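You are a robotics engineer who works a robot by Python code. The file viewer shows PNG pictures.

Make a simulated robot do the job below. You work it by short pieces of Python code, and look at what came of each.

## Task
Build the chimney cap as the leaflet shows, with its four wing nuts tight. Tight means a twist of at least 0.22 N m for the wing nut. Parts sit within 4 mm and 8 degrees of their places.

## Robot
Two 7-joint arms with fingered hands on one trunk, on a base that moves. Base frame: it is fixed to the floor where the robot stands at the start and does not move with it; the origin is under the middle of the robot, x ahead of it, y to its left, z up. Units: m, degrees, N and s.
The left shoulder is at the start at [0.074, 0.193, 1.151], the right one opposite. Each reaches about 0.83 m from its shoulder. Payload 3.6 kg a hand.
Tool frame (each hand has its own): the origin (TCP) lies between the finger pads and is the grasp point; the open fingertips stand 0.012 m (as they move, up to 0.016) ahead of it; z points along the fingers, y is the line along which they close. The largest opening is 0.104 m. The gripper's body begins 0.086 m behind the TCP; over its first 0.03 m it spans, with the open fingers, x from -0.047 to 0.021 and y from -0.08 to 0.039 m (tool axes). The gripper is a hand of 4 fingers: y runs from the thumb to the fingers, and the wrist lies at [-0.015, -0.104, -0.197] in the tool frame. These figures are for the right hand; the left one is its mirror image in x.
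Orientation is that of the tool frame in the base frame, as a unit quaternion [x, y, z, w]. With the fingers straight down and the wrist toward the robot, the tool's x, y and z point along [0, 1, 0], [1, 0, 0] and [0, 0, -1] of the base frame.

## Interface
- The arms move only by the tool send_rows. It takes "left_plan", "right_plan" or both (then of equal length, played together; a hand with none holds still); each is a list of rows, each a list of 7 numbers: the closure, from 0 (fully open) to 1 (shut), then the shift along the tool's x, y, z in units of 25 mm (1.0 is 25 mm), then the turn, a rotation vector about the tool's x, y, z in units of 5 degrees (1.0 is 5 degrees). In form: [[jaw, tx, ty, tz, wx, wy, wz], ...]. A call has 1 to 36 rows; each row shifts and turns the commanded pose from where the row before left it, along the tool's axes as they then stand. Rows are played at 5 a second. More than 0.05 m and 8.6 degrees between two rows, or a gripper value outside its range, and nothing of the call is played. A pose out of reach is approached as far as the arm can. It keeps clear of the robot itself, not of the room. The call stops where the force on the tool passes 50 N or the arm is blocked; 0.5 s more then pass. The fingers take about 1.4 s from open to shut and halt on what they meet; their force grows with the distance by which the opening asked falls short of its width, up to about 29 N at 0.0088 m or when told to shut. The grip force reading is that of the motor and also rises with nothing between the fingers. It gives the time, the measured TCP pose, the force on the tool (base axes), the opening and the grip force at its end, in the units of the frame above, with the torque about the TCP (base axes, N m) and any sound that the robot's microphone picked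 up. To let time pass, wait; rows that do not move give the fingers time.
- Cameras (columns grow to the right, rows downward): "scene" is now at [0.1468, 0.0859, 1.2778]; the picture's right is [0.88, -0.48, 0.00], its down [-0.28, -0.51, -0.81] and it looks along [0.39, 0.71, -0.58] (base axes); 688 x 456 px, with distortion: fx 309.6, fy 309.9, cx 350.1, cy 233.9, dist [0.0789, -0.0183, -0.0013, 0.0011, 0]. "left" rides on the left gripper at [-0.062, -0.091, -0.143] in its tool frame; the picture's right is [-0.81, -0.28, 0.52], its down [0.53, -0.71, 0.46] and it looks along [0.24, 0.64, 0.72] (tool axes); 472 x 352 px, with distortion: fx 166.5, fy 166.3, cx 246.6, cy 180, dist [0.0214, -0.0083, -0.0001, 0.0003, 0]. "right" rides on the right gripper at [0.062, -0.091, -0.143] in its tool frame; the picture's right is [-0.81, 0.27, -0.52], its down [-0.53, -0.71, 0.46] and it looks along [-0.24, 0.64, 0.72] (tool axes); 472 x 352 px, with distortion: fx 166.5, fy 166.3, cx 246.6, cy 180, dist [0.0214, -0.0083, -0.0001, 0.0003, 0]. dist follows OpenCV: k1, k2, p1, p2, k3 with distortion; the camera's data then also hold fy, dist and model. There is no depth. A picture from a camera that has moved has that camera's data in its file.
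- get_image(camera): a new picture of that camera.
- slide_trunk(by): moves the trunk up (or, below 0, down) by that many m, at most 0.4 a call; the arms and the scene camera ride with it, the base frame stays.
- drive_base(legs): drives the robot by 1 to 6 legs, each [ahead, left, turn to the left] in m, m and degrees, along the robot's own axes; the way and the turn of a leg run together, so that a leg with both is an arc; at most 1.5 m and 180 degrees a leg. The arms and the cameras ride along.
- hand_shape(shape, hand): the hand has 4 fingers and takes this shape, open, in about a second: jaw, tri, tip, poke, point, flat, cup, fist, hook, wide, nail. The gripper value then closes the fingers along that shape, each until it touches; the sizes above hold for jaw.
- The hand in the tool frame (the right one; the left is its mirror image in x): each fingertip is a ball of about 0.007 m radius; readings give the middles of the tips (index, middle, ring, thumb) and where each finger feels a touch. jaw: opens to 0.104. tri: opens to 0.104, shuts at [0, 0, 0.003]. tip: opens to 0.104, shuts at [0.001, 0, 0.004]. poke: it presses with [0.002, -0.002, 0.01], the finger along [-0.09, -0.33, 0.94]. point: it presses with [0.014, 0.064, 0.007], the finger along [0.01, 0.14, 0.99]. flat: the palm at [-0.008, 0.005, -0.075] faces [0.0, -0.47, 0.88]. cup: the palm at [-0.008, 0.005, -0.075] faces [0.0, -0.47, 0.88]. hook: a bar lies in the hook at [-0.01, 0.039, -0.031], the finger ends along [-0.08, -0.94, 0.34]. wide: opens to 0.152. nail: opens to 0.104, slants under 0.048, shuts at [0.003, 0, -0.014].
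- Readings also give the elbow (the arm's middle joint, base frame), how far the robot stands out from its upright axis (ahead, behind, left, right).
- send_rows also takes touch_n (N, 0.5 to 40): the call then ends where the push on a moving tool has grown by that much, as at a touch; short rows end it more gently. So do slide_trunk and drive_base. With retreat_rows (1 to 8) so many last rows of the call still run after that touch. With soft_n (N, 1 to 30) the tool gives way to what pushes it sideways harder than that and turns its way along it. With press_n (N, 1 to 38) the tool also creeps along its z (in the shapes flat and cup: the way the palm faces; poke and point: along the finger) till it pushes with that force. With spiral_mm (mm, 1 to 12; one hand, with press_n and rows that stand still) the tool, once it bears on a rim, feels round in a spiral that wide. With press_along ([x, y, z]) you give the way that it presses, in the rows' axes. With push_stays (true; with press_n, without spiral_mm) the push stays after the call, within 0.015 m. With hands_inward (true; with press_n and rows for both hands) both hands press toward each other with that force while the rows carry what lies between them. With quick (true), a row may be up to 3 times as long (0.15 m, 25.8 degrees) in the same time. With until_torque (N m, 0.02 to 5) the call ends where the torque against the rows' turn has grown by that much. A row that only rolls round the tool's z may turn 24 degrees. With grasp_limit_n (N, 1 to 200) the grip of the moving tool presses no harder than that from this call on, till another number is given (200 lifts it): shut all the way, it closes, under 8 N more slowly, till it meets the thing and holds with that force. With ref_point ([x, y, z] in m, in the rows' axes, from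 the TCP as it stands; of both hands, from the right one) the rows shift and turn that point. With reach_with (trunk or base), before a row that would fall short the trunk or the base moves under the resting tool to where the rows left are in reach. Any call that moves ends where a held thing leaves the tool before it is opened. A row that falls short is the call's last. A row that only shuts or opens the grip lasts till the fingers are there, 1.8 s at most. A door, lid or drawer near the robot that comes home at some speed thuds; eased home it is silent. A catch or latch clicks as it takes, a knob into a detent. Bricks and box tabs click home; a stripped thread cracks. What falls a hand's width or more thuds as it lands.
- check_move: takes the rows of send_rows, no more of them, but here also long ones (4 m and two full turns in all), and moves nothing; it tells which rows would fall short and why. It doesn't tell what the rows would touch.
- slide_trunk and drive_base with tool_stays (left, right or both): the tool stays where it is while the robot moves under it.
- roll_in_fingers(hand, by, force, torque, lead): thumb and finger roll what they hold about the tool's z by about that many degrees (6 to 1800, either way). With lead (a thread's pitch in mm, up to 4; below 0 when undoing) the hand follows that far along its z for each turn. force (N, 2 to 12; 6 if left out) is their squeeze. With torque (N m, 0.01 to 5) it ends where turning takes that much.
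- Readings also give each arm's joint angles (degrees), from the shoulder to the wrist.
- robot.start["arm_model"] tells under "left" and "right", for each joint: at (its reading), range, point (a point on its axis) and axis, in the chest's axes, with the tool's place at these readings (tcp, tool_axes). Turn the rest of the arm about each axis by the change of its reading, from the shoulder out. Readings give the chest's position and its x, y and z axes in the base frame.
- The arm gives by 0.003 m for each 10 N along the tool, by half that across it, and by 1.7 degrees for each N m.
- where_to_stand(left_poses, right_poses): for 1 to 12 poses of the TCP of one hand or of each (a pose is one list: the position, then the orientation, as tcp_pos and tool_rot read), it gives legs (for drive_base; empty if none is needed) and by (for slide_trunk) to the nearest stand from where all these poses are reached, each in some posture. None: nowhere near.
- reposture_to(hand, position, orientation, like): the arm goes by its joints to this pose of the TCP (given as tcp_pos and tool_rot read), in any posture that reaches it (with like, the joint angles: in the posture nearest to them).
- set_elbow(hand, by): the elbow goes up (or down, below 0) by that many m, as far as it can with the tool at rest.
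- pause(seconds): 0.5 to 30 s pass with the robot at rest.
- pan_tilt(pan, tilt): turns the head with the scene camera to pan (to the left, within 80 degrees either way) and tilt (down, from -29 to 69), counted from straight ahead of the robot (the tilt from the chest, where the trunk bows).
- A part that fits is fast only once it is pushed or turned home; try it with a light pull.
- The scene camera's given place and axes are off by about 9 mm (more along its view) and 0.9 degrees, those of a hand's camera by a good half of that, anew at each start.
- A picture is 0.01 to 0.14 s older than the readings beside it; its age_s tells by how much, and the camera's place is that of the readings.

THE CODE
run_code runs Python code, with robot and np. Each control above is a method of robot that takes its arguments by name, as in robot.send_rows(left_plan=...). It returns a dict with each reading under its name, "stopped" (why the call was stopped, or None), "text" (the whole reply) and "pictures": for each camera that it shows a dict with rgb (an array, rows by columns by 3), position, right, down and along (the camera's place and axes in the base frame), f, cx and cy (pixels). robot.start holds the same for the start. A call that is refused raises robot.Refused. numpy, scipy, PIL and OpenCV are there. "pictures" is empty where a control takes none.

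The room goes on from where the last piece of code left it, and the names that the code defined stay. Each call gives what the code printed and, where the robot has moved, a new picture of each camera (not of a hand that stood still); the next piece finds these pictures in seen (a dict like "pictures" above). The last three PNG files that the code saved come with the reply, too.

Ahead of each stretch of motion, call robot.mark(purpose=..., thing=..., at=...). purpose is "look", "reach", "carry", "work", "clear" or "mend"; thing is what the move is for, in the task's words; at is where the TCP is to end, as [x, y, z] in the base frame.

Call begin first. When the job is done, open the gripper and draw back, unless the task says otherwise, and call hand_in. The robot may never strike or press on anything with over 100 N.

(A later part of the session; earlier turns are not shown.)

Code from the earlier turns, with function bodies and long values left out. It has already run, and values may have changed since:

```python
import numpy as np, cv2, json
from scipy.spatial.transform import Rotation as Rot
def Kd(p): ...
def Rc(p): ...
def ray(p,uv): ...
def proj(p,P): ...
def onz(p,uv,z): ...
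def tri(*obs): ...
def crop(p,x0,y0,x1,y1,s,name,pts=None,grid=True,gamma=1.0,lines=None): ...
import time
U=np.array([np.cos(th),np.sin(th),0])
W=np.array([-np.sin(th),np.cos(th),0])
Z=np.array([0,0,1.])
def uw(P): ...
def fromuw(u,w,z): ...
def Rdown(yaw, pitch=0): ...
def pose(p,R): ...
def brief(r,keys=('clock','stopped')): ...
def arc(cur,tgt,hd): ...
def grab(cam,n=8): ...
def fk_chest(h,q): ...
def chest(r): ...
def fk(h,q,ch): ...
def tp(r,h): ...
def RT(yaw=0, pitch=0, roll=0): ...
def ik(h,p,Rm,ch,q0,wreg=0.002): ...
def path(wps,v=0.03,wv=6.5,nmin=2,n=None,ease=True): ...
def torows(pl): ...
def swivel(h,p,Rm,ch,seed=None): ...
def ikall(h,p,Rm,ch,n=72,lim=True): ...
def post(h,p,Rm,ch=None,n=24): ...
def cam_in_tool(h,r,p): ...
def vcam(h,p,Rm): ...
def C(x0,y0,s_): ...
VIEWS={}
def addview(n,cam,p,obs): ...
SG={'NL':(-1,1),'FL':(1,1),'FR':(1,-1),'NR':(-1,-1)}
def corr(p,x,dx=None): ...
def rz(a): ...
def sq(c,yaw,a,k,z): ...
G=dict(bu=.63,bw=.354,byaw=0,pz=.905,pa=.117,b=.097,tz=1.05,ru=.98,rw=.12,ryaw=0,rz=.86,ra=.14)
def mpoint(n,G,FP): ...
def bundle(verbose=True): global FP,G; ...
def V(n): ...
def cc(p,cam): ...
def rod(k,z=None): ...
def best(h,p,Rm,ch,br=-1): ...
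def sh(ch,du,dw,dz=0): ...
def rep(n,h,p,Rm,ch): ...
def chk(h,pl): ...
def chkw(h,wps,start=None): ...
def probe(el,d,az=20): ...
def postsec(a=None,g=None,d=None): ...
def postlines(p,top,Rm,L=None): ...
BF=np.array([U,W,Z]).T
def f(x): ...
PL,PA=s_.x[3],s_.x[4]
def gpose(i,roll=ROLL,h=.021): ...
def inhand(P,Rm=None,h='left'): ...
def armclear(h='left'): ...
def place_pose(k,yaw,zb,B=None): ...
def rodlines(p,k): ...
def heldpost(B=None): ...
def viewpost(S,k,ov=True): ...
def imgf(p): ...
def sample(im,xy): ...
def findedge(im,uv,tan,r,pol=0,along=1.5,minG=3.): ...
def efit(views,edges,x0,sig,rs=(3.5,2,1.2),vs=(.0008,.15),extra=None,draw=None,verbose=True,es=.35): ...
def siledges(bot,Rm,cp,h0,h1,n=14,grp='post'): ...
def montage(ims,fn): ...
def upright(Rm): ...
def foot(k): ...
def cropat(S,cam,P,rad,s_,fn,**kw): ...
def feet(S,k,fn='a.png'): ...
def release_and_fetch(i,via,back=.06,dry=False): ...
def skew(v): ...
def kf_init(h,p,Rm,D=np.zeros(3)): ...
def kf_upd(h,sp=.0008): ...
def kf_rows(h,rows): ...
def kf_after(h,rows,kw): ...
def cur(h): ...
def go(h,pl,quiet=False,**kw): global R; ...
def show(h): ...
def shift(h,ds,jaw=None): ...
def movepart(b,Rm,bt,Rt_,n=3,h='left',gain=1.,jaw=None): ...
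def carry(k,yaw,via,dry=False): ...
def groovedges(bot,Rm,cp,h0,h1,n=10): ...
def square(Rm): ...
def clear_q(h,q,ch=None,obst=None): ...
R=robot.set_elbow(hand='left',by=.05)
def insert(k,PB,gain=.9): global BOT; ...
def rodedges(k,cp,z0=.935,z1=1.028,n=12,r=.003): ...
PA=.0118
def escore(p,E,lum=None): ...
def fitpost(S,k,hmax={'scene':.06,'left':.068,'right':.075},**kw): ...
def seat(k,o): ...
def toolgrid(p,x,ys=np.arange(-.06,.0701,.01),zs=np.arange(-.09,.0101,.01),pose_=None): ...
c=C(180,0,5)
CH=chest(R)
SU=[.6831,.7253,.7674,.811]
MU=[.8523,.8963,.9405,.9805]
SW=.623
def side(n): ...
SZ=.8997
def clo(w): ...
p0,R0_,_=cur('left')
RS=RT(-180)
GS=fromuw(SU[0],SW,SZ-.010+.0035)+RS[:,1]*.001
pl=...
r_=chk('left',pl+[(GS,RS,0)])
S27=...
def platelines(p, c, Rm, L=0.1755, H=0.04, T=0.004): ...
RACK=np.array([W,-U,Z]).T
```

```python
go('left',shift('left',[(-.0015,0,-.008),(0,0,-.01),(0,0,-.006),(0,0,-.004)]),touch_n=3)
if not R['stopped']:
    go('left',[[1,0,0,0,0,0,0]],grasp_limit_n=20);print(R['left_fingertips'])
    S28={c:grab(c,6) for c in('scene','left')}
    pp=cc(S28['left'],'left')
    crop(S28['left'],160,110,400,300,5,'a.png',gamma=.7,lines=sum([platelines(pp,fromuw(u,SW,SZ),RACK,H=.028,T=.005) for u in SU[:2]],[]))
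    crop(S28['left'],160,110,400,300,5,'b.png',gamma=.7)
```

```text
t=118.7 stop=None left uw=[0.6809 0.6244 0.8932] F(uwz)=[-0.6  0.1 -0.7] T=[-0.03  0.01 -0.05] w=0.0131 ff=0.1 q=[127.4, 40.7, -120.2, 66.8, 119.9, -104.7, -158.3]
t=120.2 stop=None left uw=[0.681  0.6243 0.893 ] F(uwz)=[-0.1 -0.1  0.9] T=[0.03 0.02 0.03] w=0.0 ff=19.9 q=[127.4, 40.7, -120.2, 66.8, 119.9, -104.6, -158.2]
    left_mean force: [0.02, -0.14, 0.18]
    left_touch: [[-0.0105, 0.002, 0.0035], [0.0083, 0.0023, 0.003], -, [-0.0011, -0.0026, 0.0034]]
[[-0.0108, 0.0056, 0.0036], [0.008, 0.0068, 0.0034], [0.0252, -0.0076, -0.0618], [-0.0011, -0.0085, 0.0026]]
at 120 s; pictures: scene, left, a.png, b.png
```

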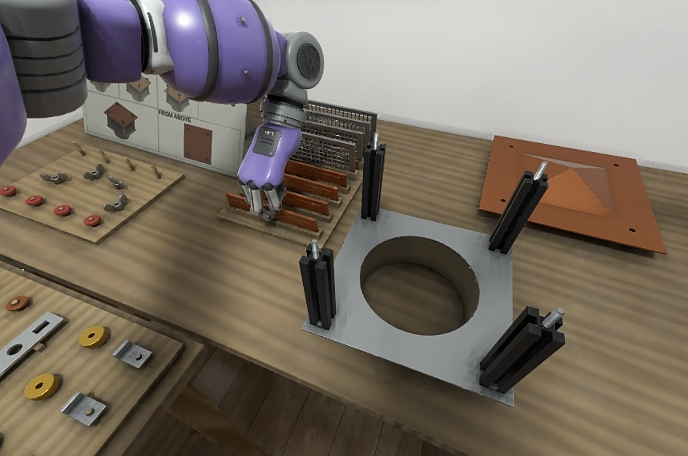

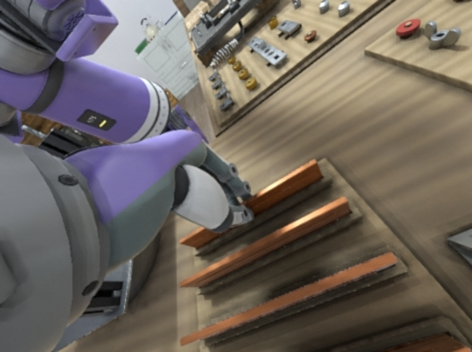

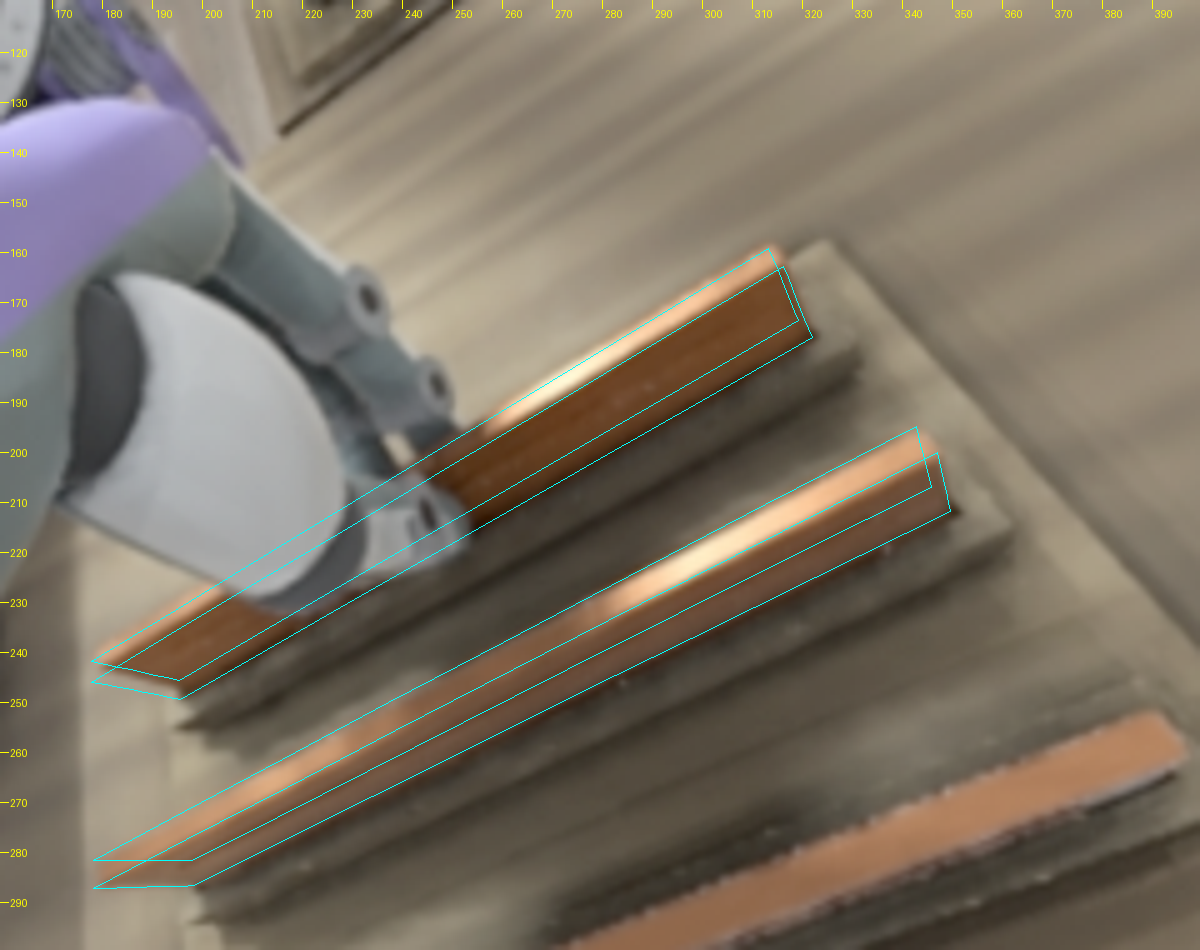

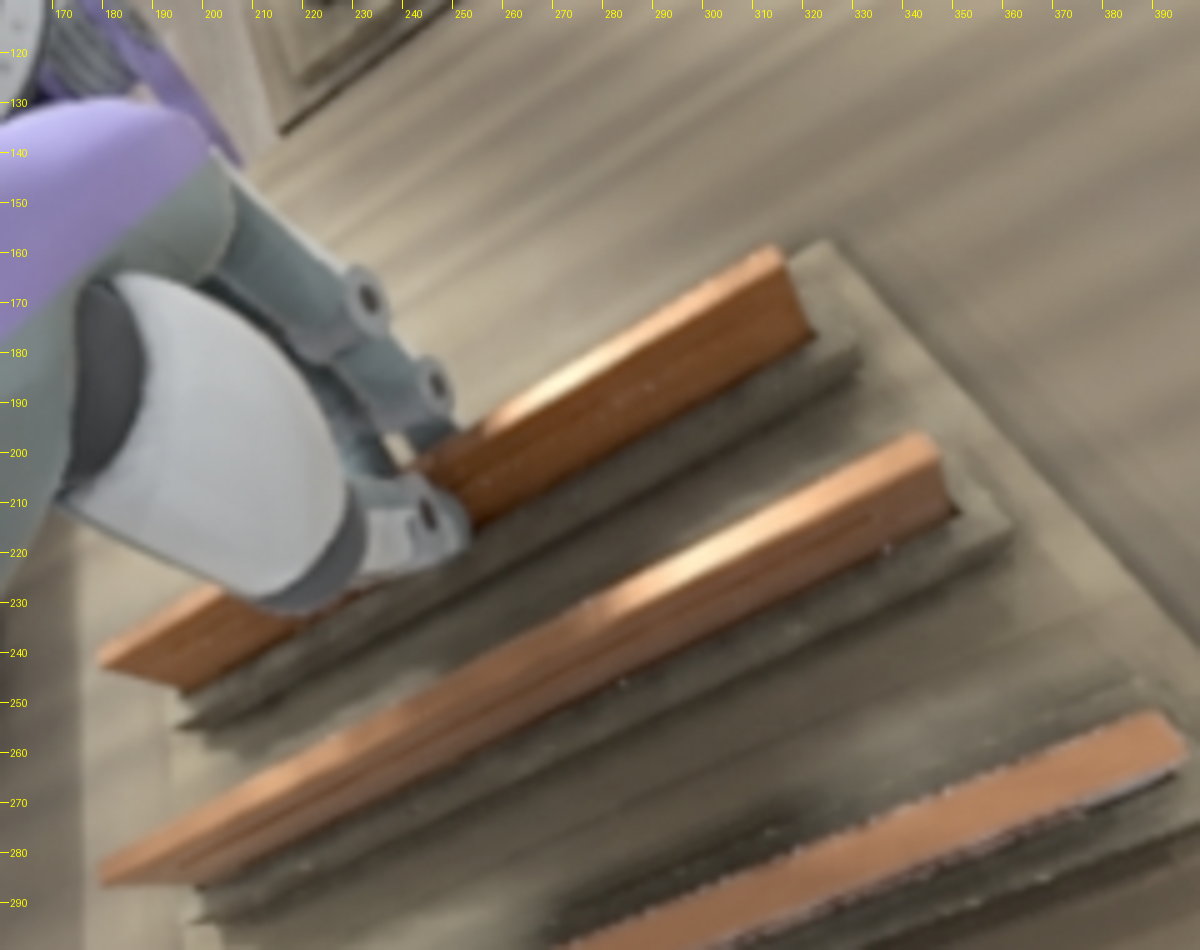

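```python
SL,SH,STH=.1748,.04,.0048
def sideR(n,yaw): return RT(yaw+G['byaw'])
def setheld(c,Rm):
    global HELD
    p,Rt=tp(R,'left');HELD=(Rt.T@(c-p),Rt.T@Rm)
def held():
    p,Rt=tp(R,'left');return p+Rt@HELD[0],Rt@HELD[1]
HELD=(np.array([0.0008,-.0005,-.0065]),np.diag([1.,-1,-1]))
def plate_target(n,yaw,zb,H):
    Rm=sideR(n,yaw);return side(n)+Z*(zb+H)-Rm@HELD[0],Rm
def carry_plate(n,yaw,via,H,lift=.03,zb=1.061):
    p0,R0_,_=cur('left');T=plate_target(n,yaw,zb,H)
    pl=path([(p0,R0_,1),(p0+Z*lift,R0_,1)],n=4)[:-1]+path([(p0+Z*lift,R0_,1)]+[(a,b,1) for a,b in via]+[(T[0]+Z*.008,T[1],1),(T[0],T[1],1)],v=.033,wv=6.5)
    print(len(pl));r_=chk('left',pl+[(T[0]-Z*d,T[1],1) for d in np.linspace(0,zb-.915-(0 if H<.05 else .04),4)[1:]][:max(0,37-len(pl))])
    return pl if 'every row' in r_['text'] else None
pl=carry_plate('N',-180,[(fromuw(.665,.62,1.02),RT(-180)),(fromuw(.61,.55,1.105),RT(-179)),(fromuw(.55,.42,1.11),RT(-178))],SH)
def viewplate(S,c,Rm,H,cams=('scene','left','right'),pics=None,pts=None,ks=None):
    for cam,fn in zip(cams,('a.png','b.png','c.png')):
        p=pics[cam] if pics else cc(S[cam],cam)
        q=proj(p,[c+Rm@np.array([i*.105,0,k]) for i in(1,-1) for k in(0,-H-.035)]);lo=q.min(0)-15;hi=q.max(0)+15
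        lo=np.maximum(lo,0);hi=np.minimum(hi,S[cam]['rgb'].shape[1::-1]);s_=int(min(12,1400/(hi-lo).max()))
        print(cam,'crop',int(lo[0]),int(lo[1]),s_)
        L=platelines(p,c,Rm,L=SL,H=H,T=STH)
        for k in (ks or SG): L+=postlines(p,rod(k,G['pz']+PL),BF@Rot.from_euler('z',G['byaw'],degrees=True).as_matrix())[:1]
        crop(S[cam],lo[0],lo[1],hi[0],hi[1],s_,fn,gamma=.7,lines=L,pts=None if pts is None else pts[cam])
if pl:
    robot.mark(purpose='carry',thing='strip 1',at=pl[-1][0].tolist())
    go('left',pl);armclear()
    S29={c:grab(c,6) for c in('scene','left','right')}
    viewplate(S29,*held(),SH)
```

```text
21
   CHECK: every row is in reach
t=124.6 stop=None left uw=[0.5235 0.3508 1.0942] F(uwz)=[ 0.2 -0.7 -1. ] T=[ 0.    0.01 -0.01] w=0.0 ff=19.9 q=[146.0, 25.7, -97.9, 102.7, 150.7, -96.6, -100.2]
    left_touch: [[-0.0086, 0.0019, 0.0033], [0.0094, 0.003, 0.0033], -, [-0.0002, -0.0032, 0.0036]]
   elbow [0.531 0.611 1.286] wrist [0.628 0.338 1.292] axis-to-rod {'NL': 0.234, 'FL': 0.262, 'FR': 0.264, 'NR': 0.27}
scene crop 282 181 3
left crop 154 136 6
right crop 28 41 10
at 125 s; pictures: scene, left, a.png, b.png, c.png
```

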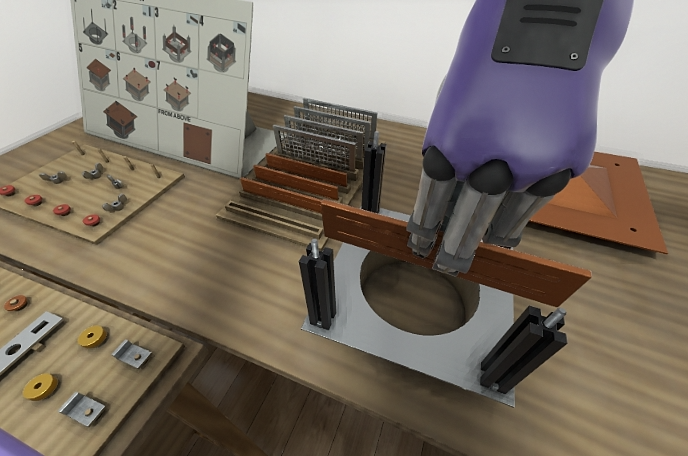

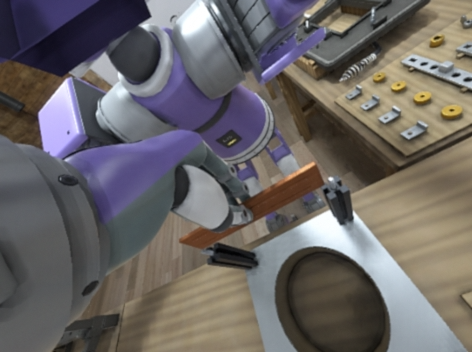

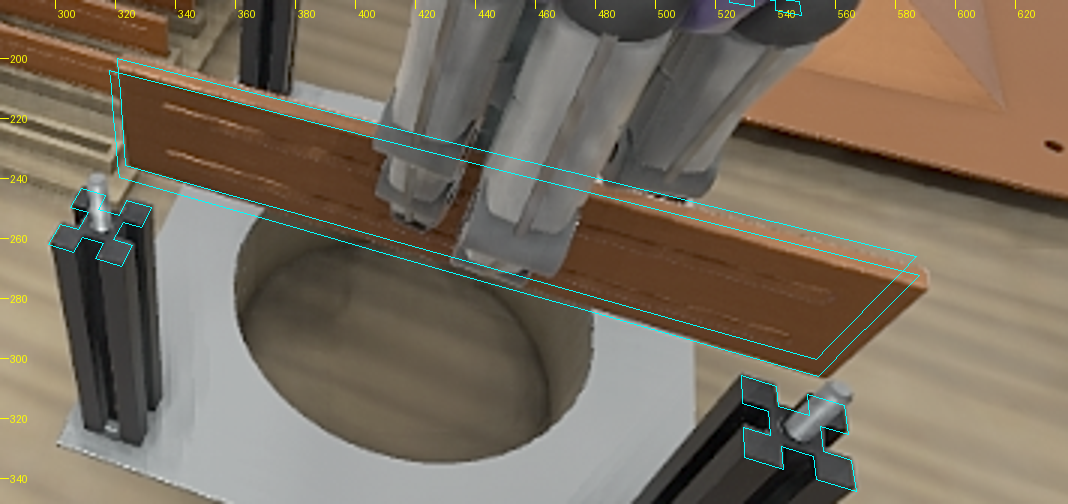

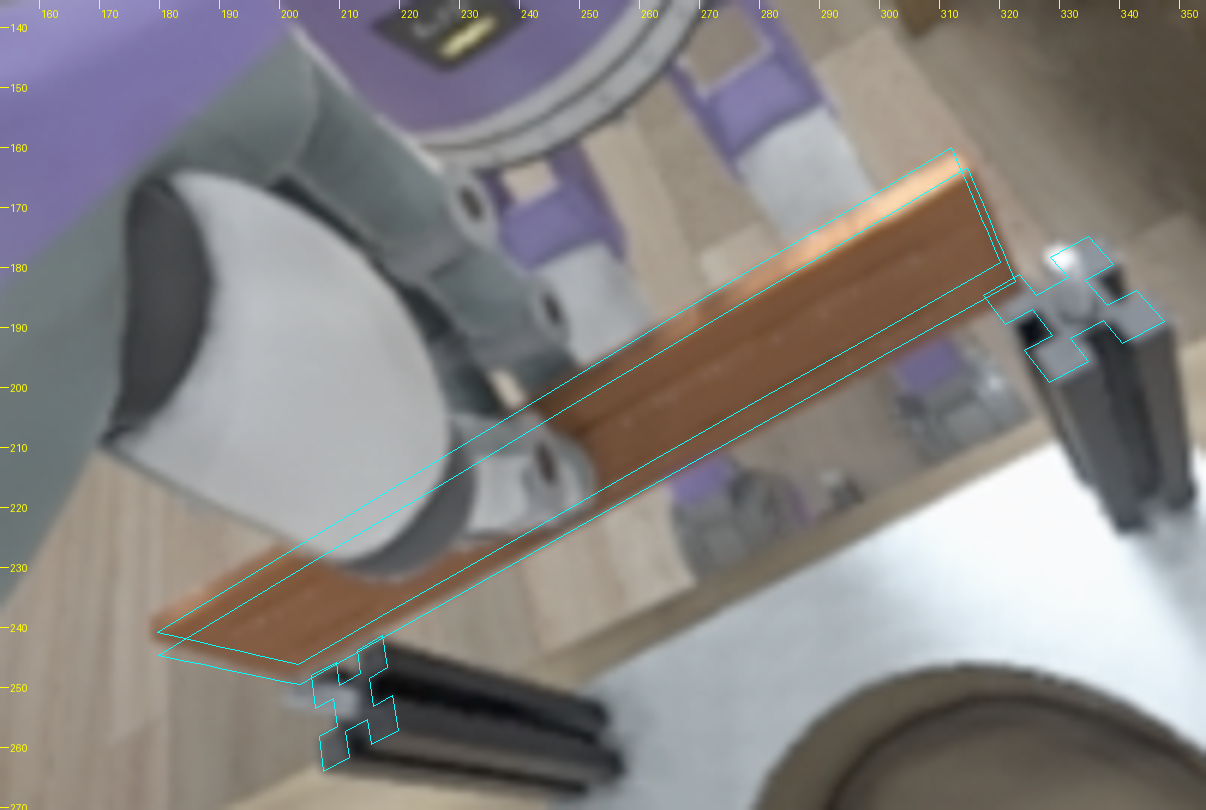

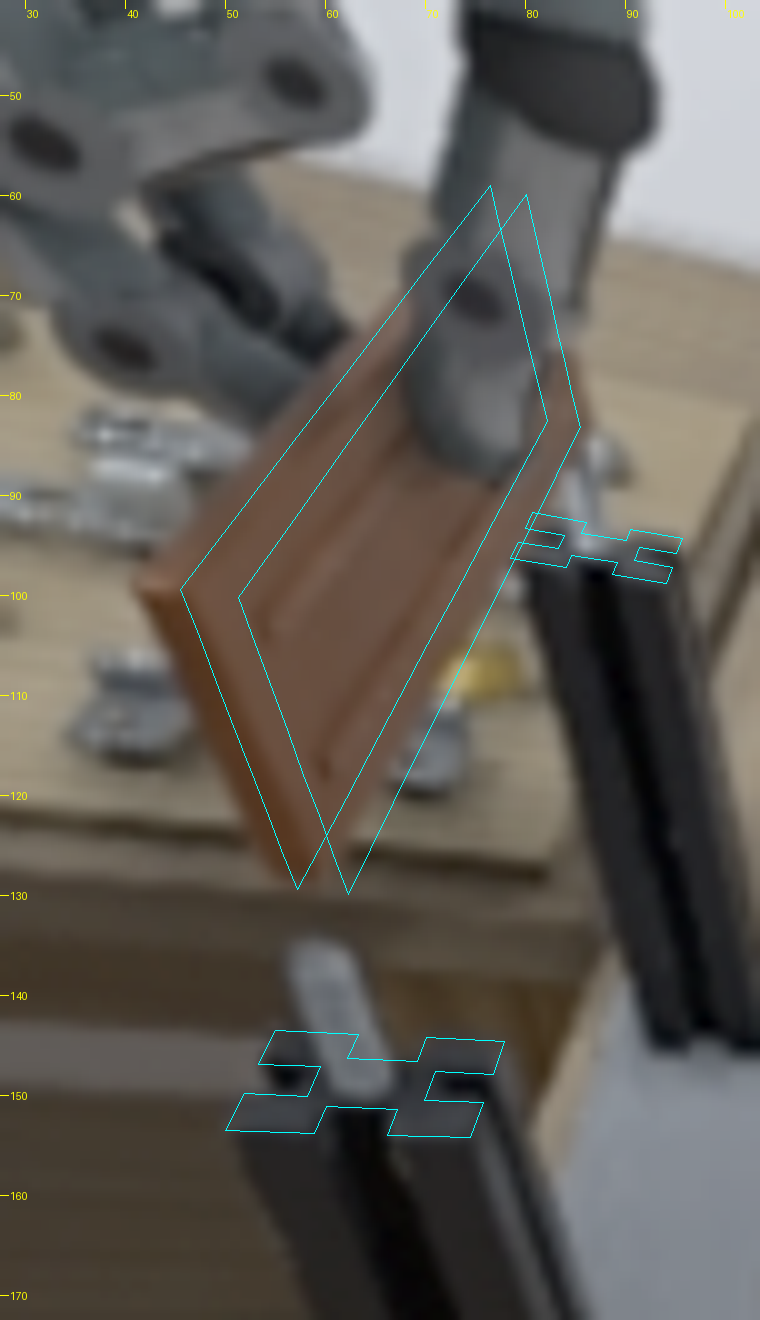

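```python
PGV=.0036;PD=.0058
BR=lambda:BF@Rot.from_euler('z',G['byaw'],degrees=True).as_matrix()
ENDS={'N':('NL','NR'),'F':('FL','FR'),'L':('NL','FL'),'R':('NR','FR')}
PLACED=[]   # (centre, R, half sizes)
HANDCAP=[((-.009,.008,.003),(-.009,.026,-.004),.011),((.009,.008,.003),(.009,.026,-.004),.011),((-.011,.026,-.004),(-.015,.041,-.03),.012),((.01,.026,-.004),(.01,.041,-.03),.012),((-.015,.041,-.03),(-.018,.038,-.083),.013),((.01,.041,-.03),(.008,.038,-.083),.013),
 ((.03,.017,-.035),(.028,-.007,-.047),.012),((.03,.017,-.035),(.03,.035,-.08),.012),((0,-.009,.003),(0,-.018,-.017),.013),((0,-.018,-.017),(-.003,-.032,-.05),.015),((-.003,-.032,-.05),(-.005,-.025,-.09),.02),((.008,.015,-.1),(.012,-.05,-.135),.04),((.012,-.05,-.135),(.015,-.104,-.197),.05)]
def segdist(A,B,c0,c1):
    t=np.linspace(0,1,12)[:,None];Cc=c0+(c1-c0)*t;d=B-A
    s=np.clip(((Cc[None]-A)*d[:,None]).sum(2)/(d*d).sum(1)[:,None],0,1)
    return np.linalg.norm(A+d[:,None]*s[...,None]-Cc[None],axis=2).min(1)
def boxhit(cp,P,c,Rm,hs):
    o=Rm.T@(cp-c);d=(P-cp)@Rm;d=np.where(abs(d)<1e-9,1e-9,d);t1=(-hs-o)/d;t2=(hs-o)/d
    a=np.minimum(t1,t2).max(1);b=np.maximum(t1,t2).min(1);return (a<b)&(a<.985)&(b>0)
def hidden(cp,P,boxes,cam):
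    h=np.zeros(len(P),bool);p,Rt=tp(R,'left')
    for a,b,r in HANDCAP:
        if cam=='left' and a[2]<-.12: r=r*.8
        h|=segdist(cp,P,p+Rt@np.array(a),p+Rt@np.array(b))<r
    if cam!='left':
        _,_,pts=fk('left',R['left_joint angles'],chest(R))
        h|=segdist(cp,P,pts[3],pts[5])<.07;h|=segdist(cp,P,pts[1],pts[3])<.06
    for c,Rm,hs in boxes: h|=boxhit(cp,P,c,Rm,np.array(hs))
    return h
def boxsil(c,Rm,hs,cp):
    """silhouette edges of a box as (local P0, local P1, local inward)"""
    o=Rm.T@(cp-c);E=[]
    for a in range(3):
        b,d=[i for i in range(3) if i!=a]
        for sb in(1,-1):
            for sd in(1,-1):
                fb=o[b]*sb>hs[b];fd=o[d]*sd>hs[d]
                if fb!=fd:
                    P0=np.zeros(3);P0[b]=sb*hs[b];P0[d]=sd*hs[d];P1=P0.copy();P0[a]=-hs[a];P1[a]=hs[a]
                    ins=np.zeros(3)
                    if fb: ins[d]=-sd
                    else: ins[b]=-sb
                    nrm=np.cross(P1-P0,o-P0);nrm/=np.linalg.norm(nrm);ins=nrm*np.sign(nrm@(-P0))
                    E.append((P0,P1,ins,a))
    return E
def runs(mask):
    o=[];i=0
    while i<len(mask):
        if mask[i]:
            j=i
            while j+1<len(mask) and mask[j+1]: j+=1
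            if j>i: o.append((i,j))
            i=j+1
        else: i+=1
    return o
def visedges(c,Rm,hs,p,cam,boxes,step=.004,margin=.003,axes=(0,1,2),minlen=.012):
    cp=p['position'];out=[];H_,W_=p['rgb'].shape[:2]
    for P0,P1,ins,a in boxsil(c,Rm,hs,cp):
        Ln=np.linalg.norm(P1-P0)
        if Ln<minlen or a not in axes: continue
        n=max(3,int((Ln-2*margin)/step));d=(P1-P0)/Ln;Q=np.linspace(P0+d*margin,P1-d*margin,n);Pw=c+Q@Rm.T
        uv=proj(p,Pw);ok=~hidden(cp,Pw,boxes,cam)&(uv>3).all(1)&(uv[:,0]<W_-4)&(uv[:,1]<H_-4)&((Pw-cp)@p['along']>.03)
        for i,j in runs(ok): out.append((Q[i],Q[j],j-i+1,ins))
    return out
POSTX={k:np.zeros(3) for k in SG}
def postpose(k,x=None):
    x=POSTX[k] if x is None else x
    return rod(k,G['pz']+PL/2)+U*x[0]+W*x[1],BR()@Rot.from_rotvec([0,0,x[2]]).as_matrix()
def fitplate(S,n,H,cams=('scene','left','right'),c0=None,rs=(2.5,1.5,1.1),coarse=True,skip=None,show_=True):
    c0,R0_=c0 or held();hs=np.array([SL/2,STH/2,H/2]);ks=ENDS[n];ps={c:cc(S[c],c) for c in cams}
    ph=np.array([PA,PA,PL/2]);pb={k:(*postpose(k),ph+.001) for k in SG}
    def pm(x):
        Rm=R0_@Rot.from_rotvec(x[3:6]).as_matrix();return c0+R0_@x[:3]-Rm[:,2]*H/2,Rm
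    x0=np.zeros(12)
    def mk():
        c,Rm=pm(x0)
        PE={v:visedges(c,Rm,hs,ps[v],v,list(pb.values())+PLACED) for v in cams}
        if skip: PE={v:[e for i,e in enumerate(PE[v]) if (v,i) not in skip] for v in cams}
        return PE,{v:{k:visedges(*postpose(k),ph,ps[v],v,[pb[j] for j in SG if j!=k]+PLACED+[(c,Rm,hs+.002)],step=.006,margin=.005,axes=(2,)) for k in ks} for v in cams}
    PE,QE=mk()
    def pedges(x,v):
        c,Rm=pm(x);return [(c+Rm@a,c+Rm@b,m,Rm@ins,0,'plate') for a,b,m,ins in PE[v]]
    if coarse:
        sc=lambda x:sum(escore(ps[v],pedges(x,v)) for v in cams if PE[v])
        for it in range(2):
            for idx,g in(((1,5),(np.arange(-.004,.0041,.001),np.radians(np.arange(-2.5,2.6,.5)))),((0,2),(np.arange(-.004,.0041,.001),np.arange(-.003,.0031,.001))),((1,3),(np.arange(-.004,.0041,.001),np.radians(np.arange(-6,6.1,1.5))))):
                bb=(-1e9,None)
                for a in g[0]:
                    for b in g[1]:
                        x=x0.copy();x[idx[0]]=a;x[idx[1]]=b;s=sc(x)
                        if s>bb[0]: bb=(s,x)
                x0=bb[1]
        PE,QE=mk()
    def edges(x,v,cp):
        E=pedges(x,v)
        for i,k in enumerate(ks):
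            c,Rm=postpose(k,POSTX[k]+x[6+3*i:9+3*i]);E+=[(c+Rm@a,c+Rm@b,m,Rm@ins,0,'post') for a,b,m,ins in QE[v][k]]
        return E
    sig=[.003]*3+[.08,.03,.03]+[.0004,.0004,.025]*2
    x,sd,VV,pts=efit(ps,edges,x0,sig,rs=rs)
    c,Rm=pm(x);top=c+Rm[:,2]*H/2;rp=[]
    a,b=[postpose(k,POSTX[k]+x[6+3*i:9+3*i]) for i,k in enumerate(ks)]
    mid=(a[0]+b[0])/2;d=(b[0]-a[0])/np.linalg.norm(b[0]-a[0]);d*=np.sign(d@Rm[:,0]);e=np.cross(Z,d)
    for s in(-1,1):
        P=c+Rm@np.array([s*SL/2,0,-H/2]);print(f"   end {uw(P).round(3)}: along {(P-mid)@d*1000-s*SL/2*1000:+.1f} across {(P-mid)@e*1000:+.1f} over post top {(P[2]-G['pz']-PL)*1000:+.1f}")
    Rt_=np.array([d,e,Z]).T
    print('   d,e =',uw(d).round(2),uw(e).round(2),'tilts(lean,pitch,yaw)',Rot.from_matrix(Rt_.T@Rm).as_rotvec(degrees=True).round(2),'sd',(sd[:3]*1000).round(2),np.degrees(sd[3:6]).round(2),'dx',(x[:3]*1000).round(1),'posts',(x[6:]*np.array([1e3,1e3,57.3]*2)).round(1))
    if show_: viewplate(S,top,Rm,H,cams,VV,pts,ks)
    return dict(top=top,R=Rm,bot=c-Rm[:,2]*H/2,mid=mid*[1,1,0],Rt=Rt_)
t0=time.time();FPL=fitplate(S29,'N',SH);print(time.time()-t0)
```

```text
scene rms 0.24 0.10(10) -0.54(10) -0.07(12) 0.08(13) -0.03(8) 0.04(8) -0.01(18) -0.02(18) -0.02(18) -0.05(18) dv [-0.3  0.  -0.1] [-0.05  0.01 -0.06]
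   left rms 0.17 -0.01(20) -0.37(2) 0.06(20) 0.03(2) 0.11(8) -0.05(8) -0.02(18) 0.05(16) -0.02(18) -0.04(12) dv [-1.4 -0.1  2.8] [-0.1   0.22 -0.03]
   right rms 0.32 -0.10(28) 0.08(25) -0.06(8) -0.02(17) -0.02(17) -0.02(17) -0.02(17) dv [ 0.  -0.2 -0. ] [ 0.07  0.04 -0.04]
   dil {('left', 'plate'): -0.42, ('left', 'post'): -0.32, ('right', 'plate'): -0.26, ('right', 'post'): -0.33, ('scene', 'plate'): -0.2, ('scene', 'post'): -0.11}
   end [0.524 0.437 1.062]: along +2.0 across +3.7 over post top +28.5
   end [0.526 0.262 1.062]: along +1.9 across -1.6 over post top +27.7
   d,e = [ 0.04 -1.    0.  ] [ 1.    0.04 -0.  ] tilts(lean,pitch,yaw) [ 3.3   0.19 -1.74] sd [0.35 0.32 0.68] [0.34 0.14 0.11] dx [ 0.8 -1.6  1.3] posts [ 0.3 -0.2 -0.6  0.   0.4  0.6]
scene crop 284 178 3
left crop 152 136 6
right crop 22 41 10
6.793895721435547
at 125 s; pictures: a.png, b.png, c.png
```

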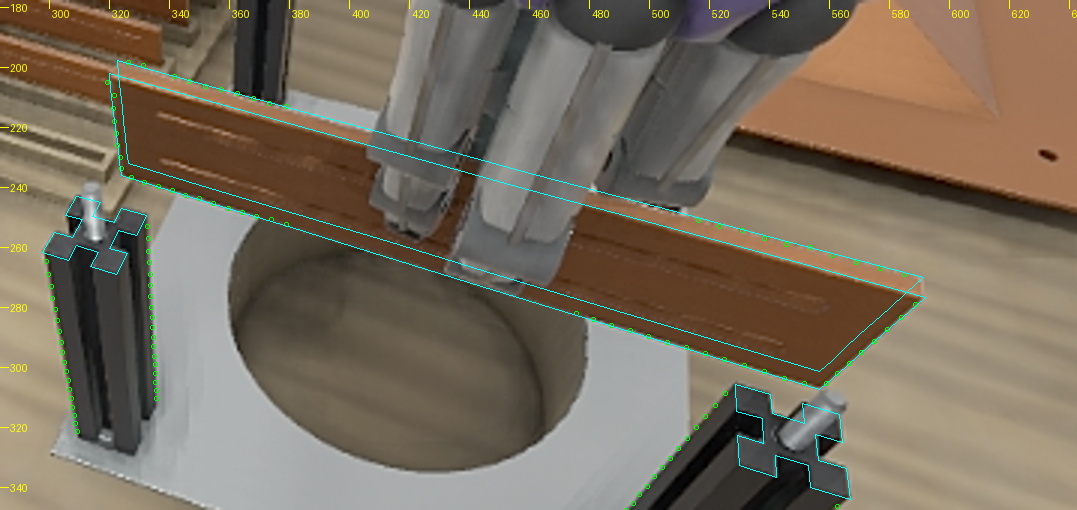

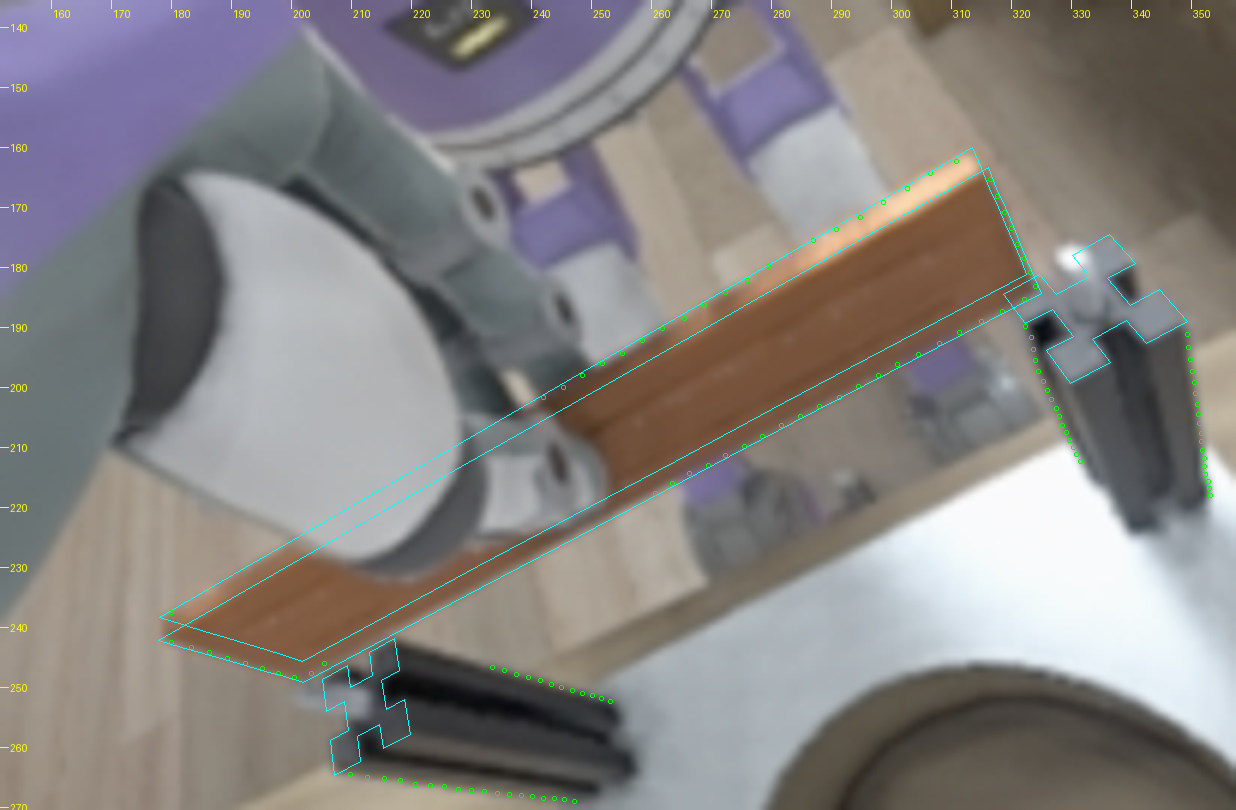

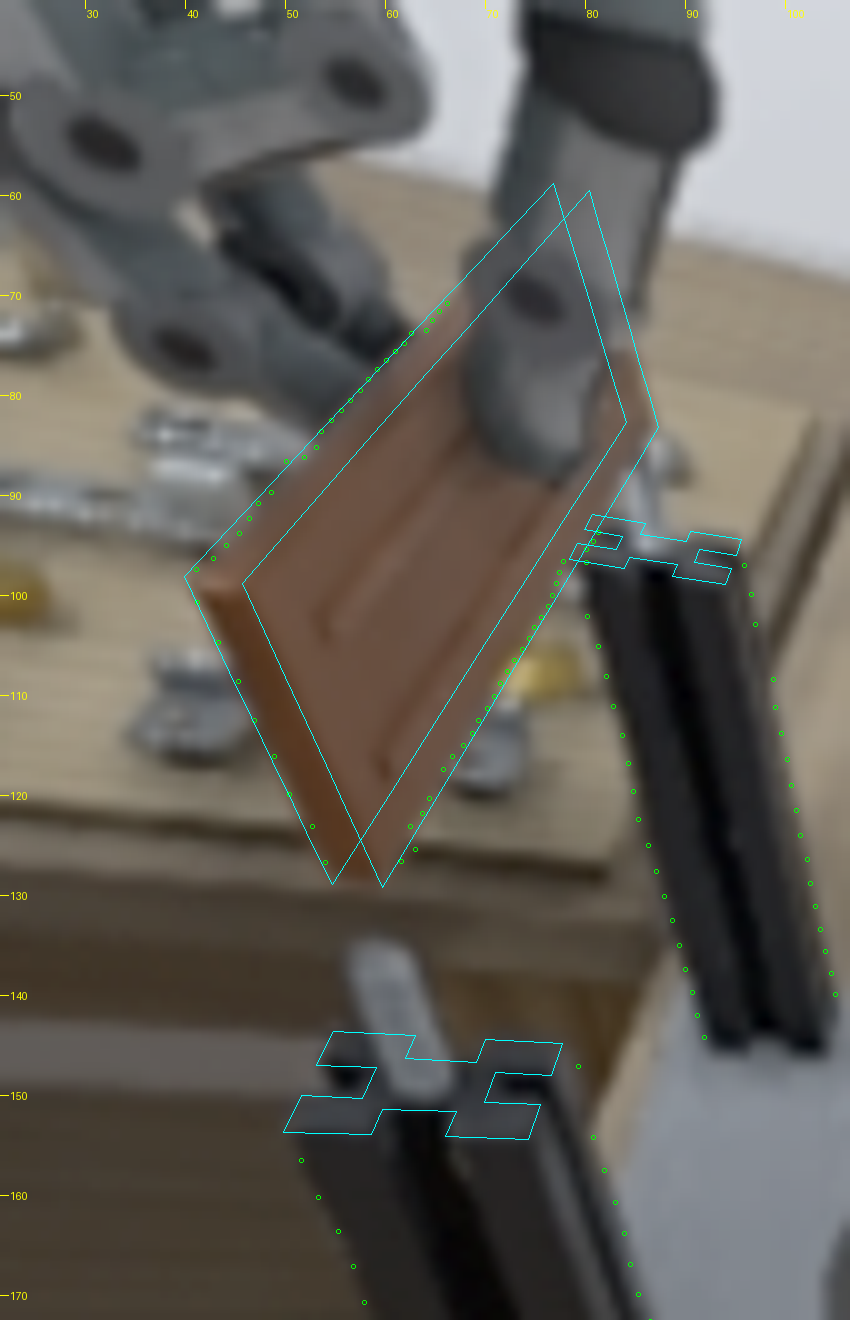

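```python
def align_plate(F,over=.004,n=4):
    setheld(F['top'],F['R'])
    go('left',movepart(F['bot'],F['R'],F['mid']+Z*(G['pz']+PL+over),F['Rt'],n=n,gain=1.0))
align_plate(FPL)
S30={c:grab(c,6) for c in('scene','left','right')}
FPL=fitplate(S30,'N',SH)
```

```text
t=125.8 stop=None left uw=[0.5238 0.3534 1.0707] F(uwz)=[-0.3  0.3 -1.4] T=[0.   0.01 0.  ] w=0.0 ff=19.9 q=[142.0, 26.9, -99.0, 102.9, 149.9, -95.0, -100.5]
    left_touch: [[-0.0069, 0.0016, 0.004], [0.0089, 0.0035, 0.0031], -, [0.0005, -0.0034, 0.0037]]
   scene rms 0.22 -0.09(12) 0.07(10) -0.01(13) -0.02(13) -0.15(8) 0.10(8) -0.04(15) -0.02(18) -0.01(15) -0.02(18) dv [-0.3 -0.   0.1] [-0.02  0.06 -0.01]
   left rms 0.15 -0.13(21) 0.11(3) 0.09(19) -0.16(3) 0.03(5) -0.08(7) -0.03(18) 0.00(13) -0.02(18) 0.09(11) dv [-0.9 -0.4  2.5] [-0.03  0.13 -0.21]
   right rms 0.32 -0.01(28) 0.07(25) 0.21(8) -0.02(17) -0.02(12) 0.10(18) -0.00(17) dv [-0.1 -0.2 -0.1] [ 0.05  0.08 -0.2 ]
   dil {('left', 'plate'): -0.59, ('left', 'post'): -0.3, ('right', 'plate'): -0.29, ('right', 'post'): -0.3, ('scene', 'plate'): -0.36, ('scene', 'post'): -0.17}
   end [0.52  0.438 1.037]: along +0.3 across +0.1 over post top +3.2
   end [0.529 0.264 1.038]: along +0.3 across +1.5 over post top +3.7
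   d,e = [ 0.04 -1.    0.  ] [ 1.    0.04 -0.  ] tilts(lean,pitch,yaw) [ 0.42 -0.17  0.45] sd [0.48 0.33 0.73] [0.39 0.15 0.11] dx [ 0.8  0.9 -1.1] posts [ 0.3 -0.5 -0.2  0.1  0.7  0.8]
scene crop 284 204 4
left crop 152 135 6
right crop 37 55 10
at 126 s; pictures: scene, left, a.png, b.png, c.png
```

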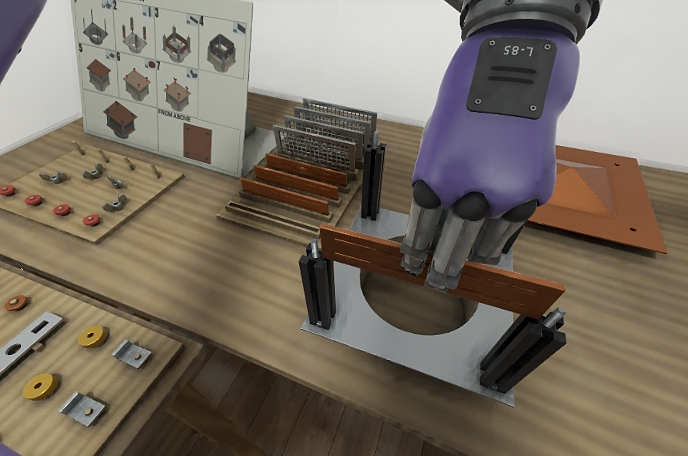

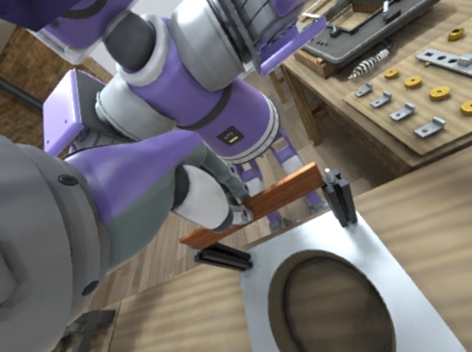

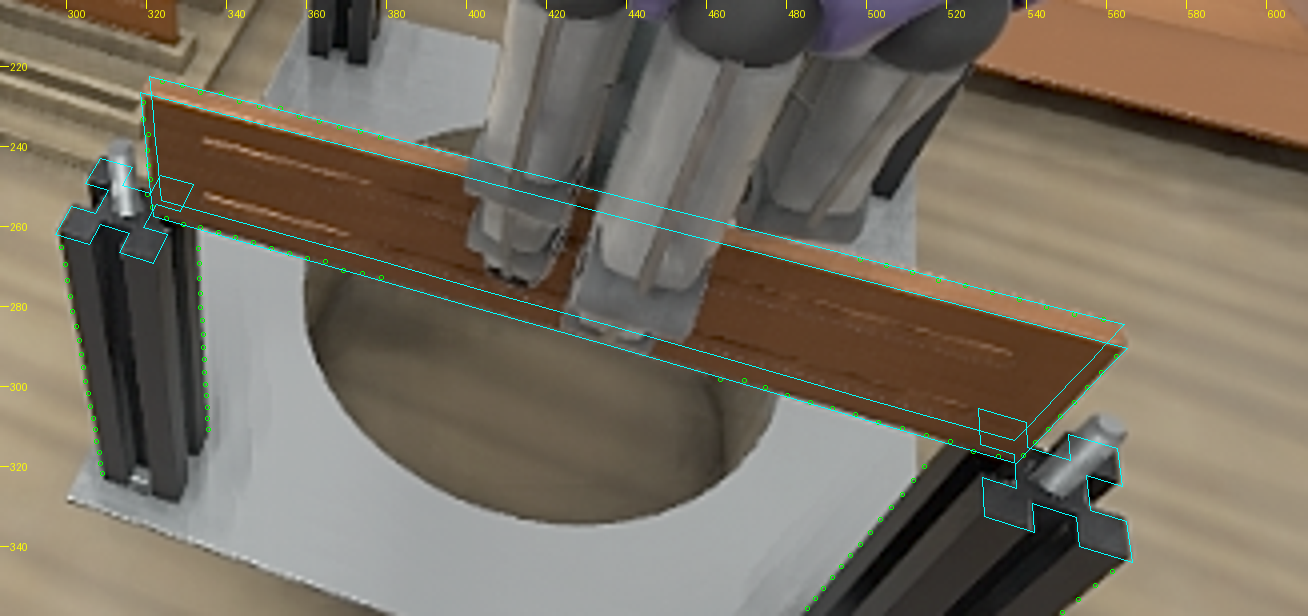

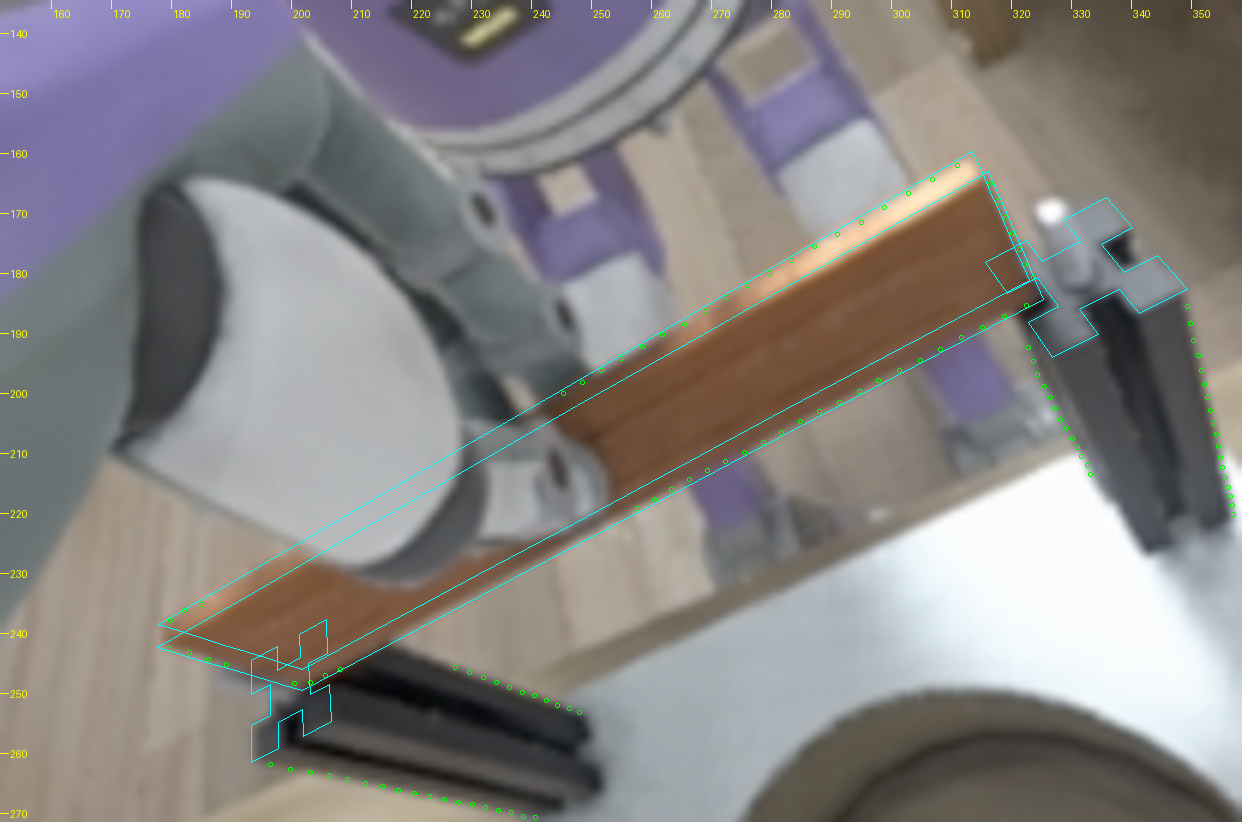

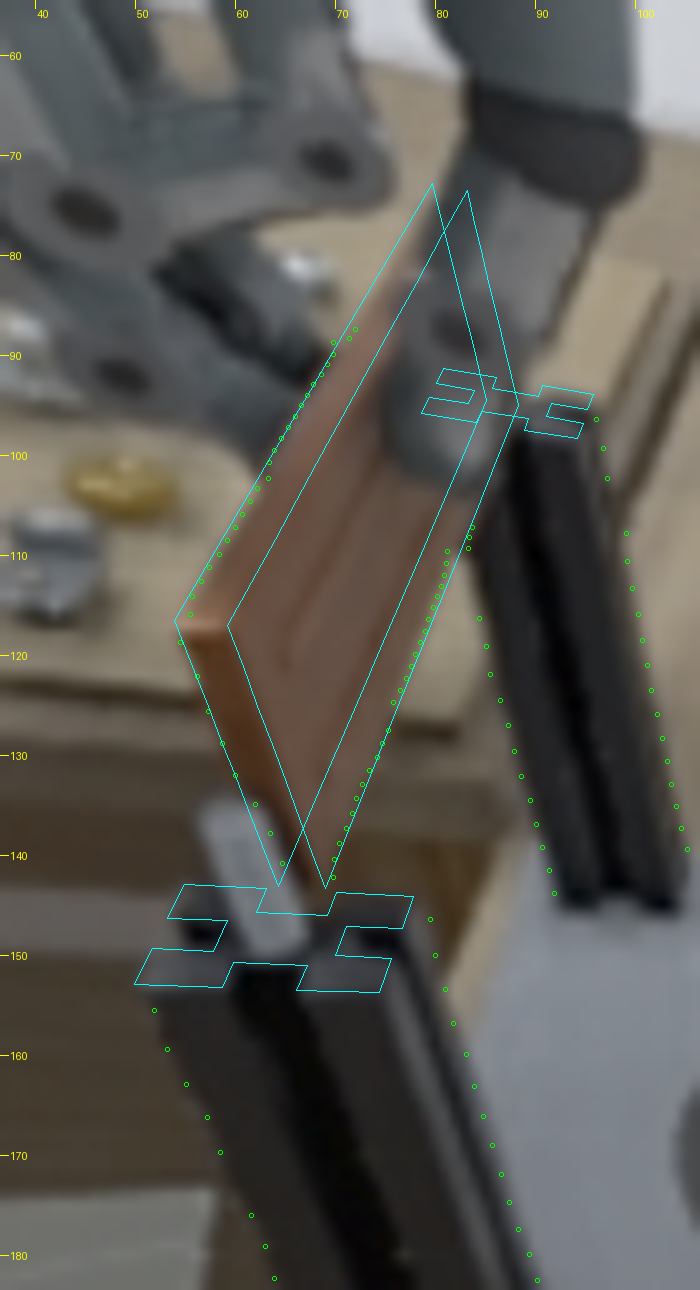

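```python
def dip(F,depth=.007,gain=.85):
    setheld(F['top'],F['R']);b=F['bot'];tgt=F['mid']+Z*(b[2]-.0005);tgt=b+(tgt-b)*gain
    pl=movepart(b,F['R'],tgt,F['Rt'],n=2,gain=gain);d=tgt[2]-(G['pz']+PL)+depth
    pl+=[(pl[-1][0]-Z*d*t,pl[-1][1],1) for t in(.25,.5,.75,1)]
    go('left',pl,touch_n=2.5)
robot.mark(purpose='work',thing='strip 1',at=(cur('left')[0]-Z*.122).tolist())
dip(FPL)
S31={c:grab(c,6) for c in('scene','left','right')}
FPL=fitplate(S31,'N',SH,show_=False)
crop(S31['scene'],285,215,600,360,4,'a.png',gamma=.7)
```

```text
t=127.3 stop=None left uw=[0.5254 0.3537 1.0588] F(uwz)=[-0.   0.9 -0.7] T=[0.01 0.04 0.  ] w=0.0 ff=20.2 q=[140.6, 27.0, -99.2, 103.5, 148.5, -94.4, -101.0]
    left_touch: [[-0.008, 0.002, 0.0039], [0.0089, 0.0018, 0.0028], -, [0.0003, -0.0028, 0.0033]]
   scene rms 0.25 -0.09(12) 0.04(10) 0.05(12) -0.02(13) -0.31(6) 0.23(6) -0.02(13) -0.01(18) -0.03(13) -0.01(18) dv [ 0.3 -0.4  0.9] [-0.02 -0.06 -0.09]
   left rms 0.19 -0.03(19) 0.10(20) 0.26(7) 0.08(7) -0.03(18) 0.01(12) -0.04(18) -0.03(7) dv [-0.2 -0.4  2.8] [-0.3   0.08 -0.09]
   right rms 0.30 -0.13(21) 0.12(28) -0.05(7) -0.05(14) -0.03(11) 0.12(17) -0.04(17) dv [-0.  -0.2 -0.4] [ 0.18  0.09 -0.01]
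   dil {('left', 'plate'): -1.31, ('left', 'post'): -0.32, ('right', 'plate'): -0.9, ('right', 'post'): -0.39, ('scene', 'plate'): 0.35, ('scene', 'post'): -0.28}
   end [0.522 0.44  1.027]: along -1.0 across +1.5 over post top -6.5
   end [0.529 0.265 1.028]: along -1.0 across +2.2 over post top -6.1
   d,e = [ 0.04 -1.    0.  ] [ 1.    0.04 -0.  ] tilts(lean,pitch,yaw) [ 2.94 -0.13  0.2 ] sd [0.52 0.46 0.82] [0.4  0.16 0.12] dx [-1.6 -2.4  2.1] posts [ 0.6 -0.4 -0.8 -0.3  1.9 -0.3]
at 127 s; pictures: scene, left, a.png
```

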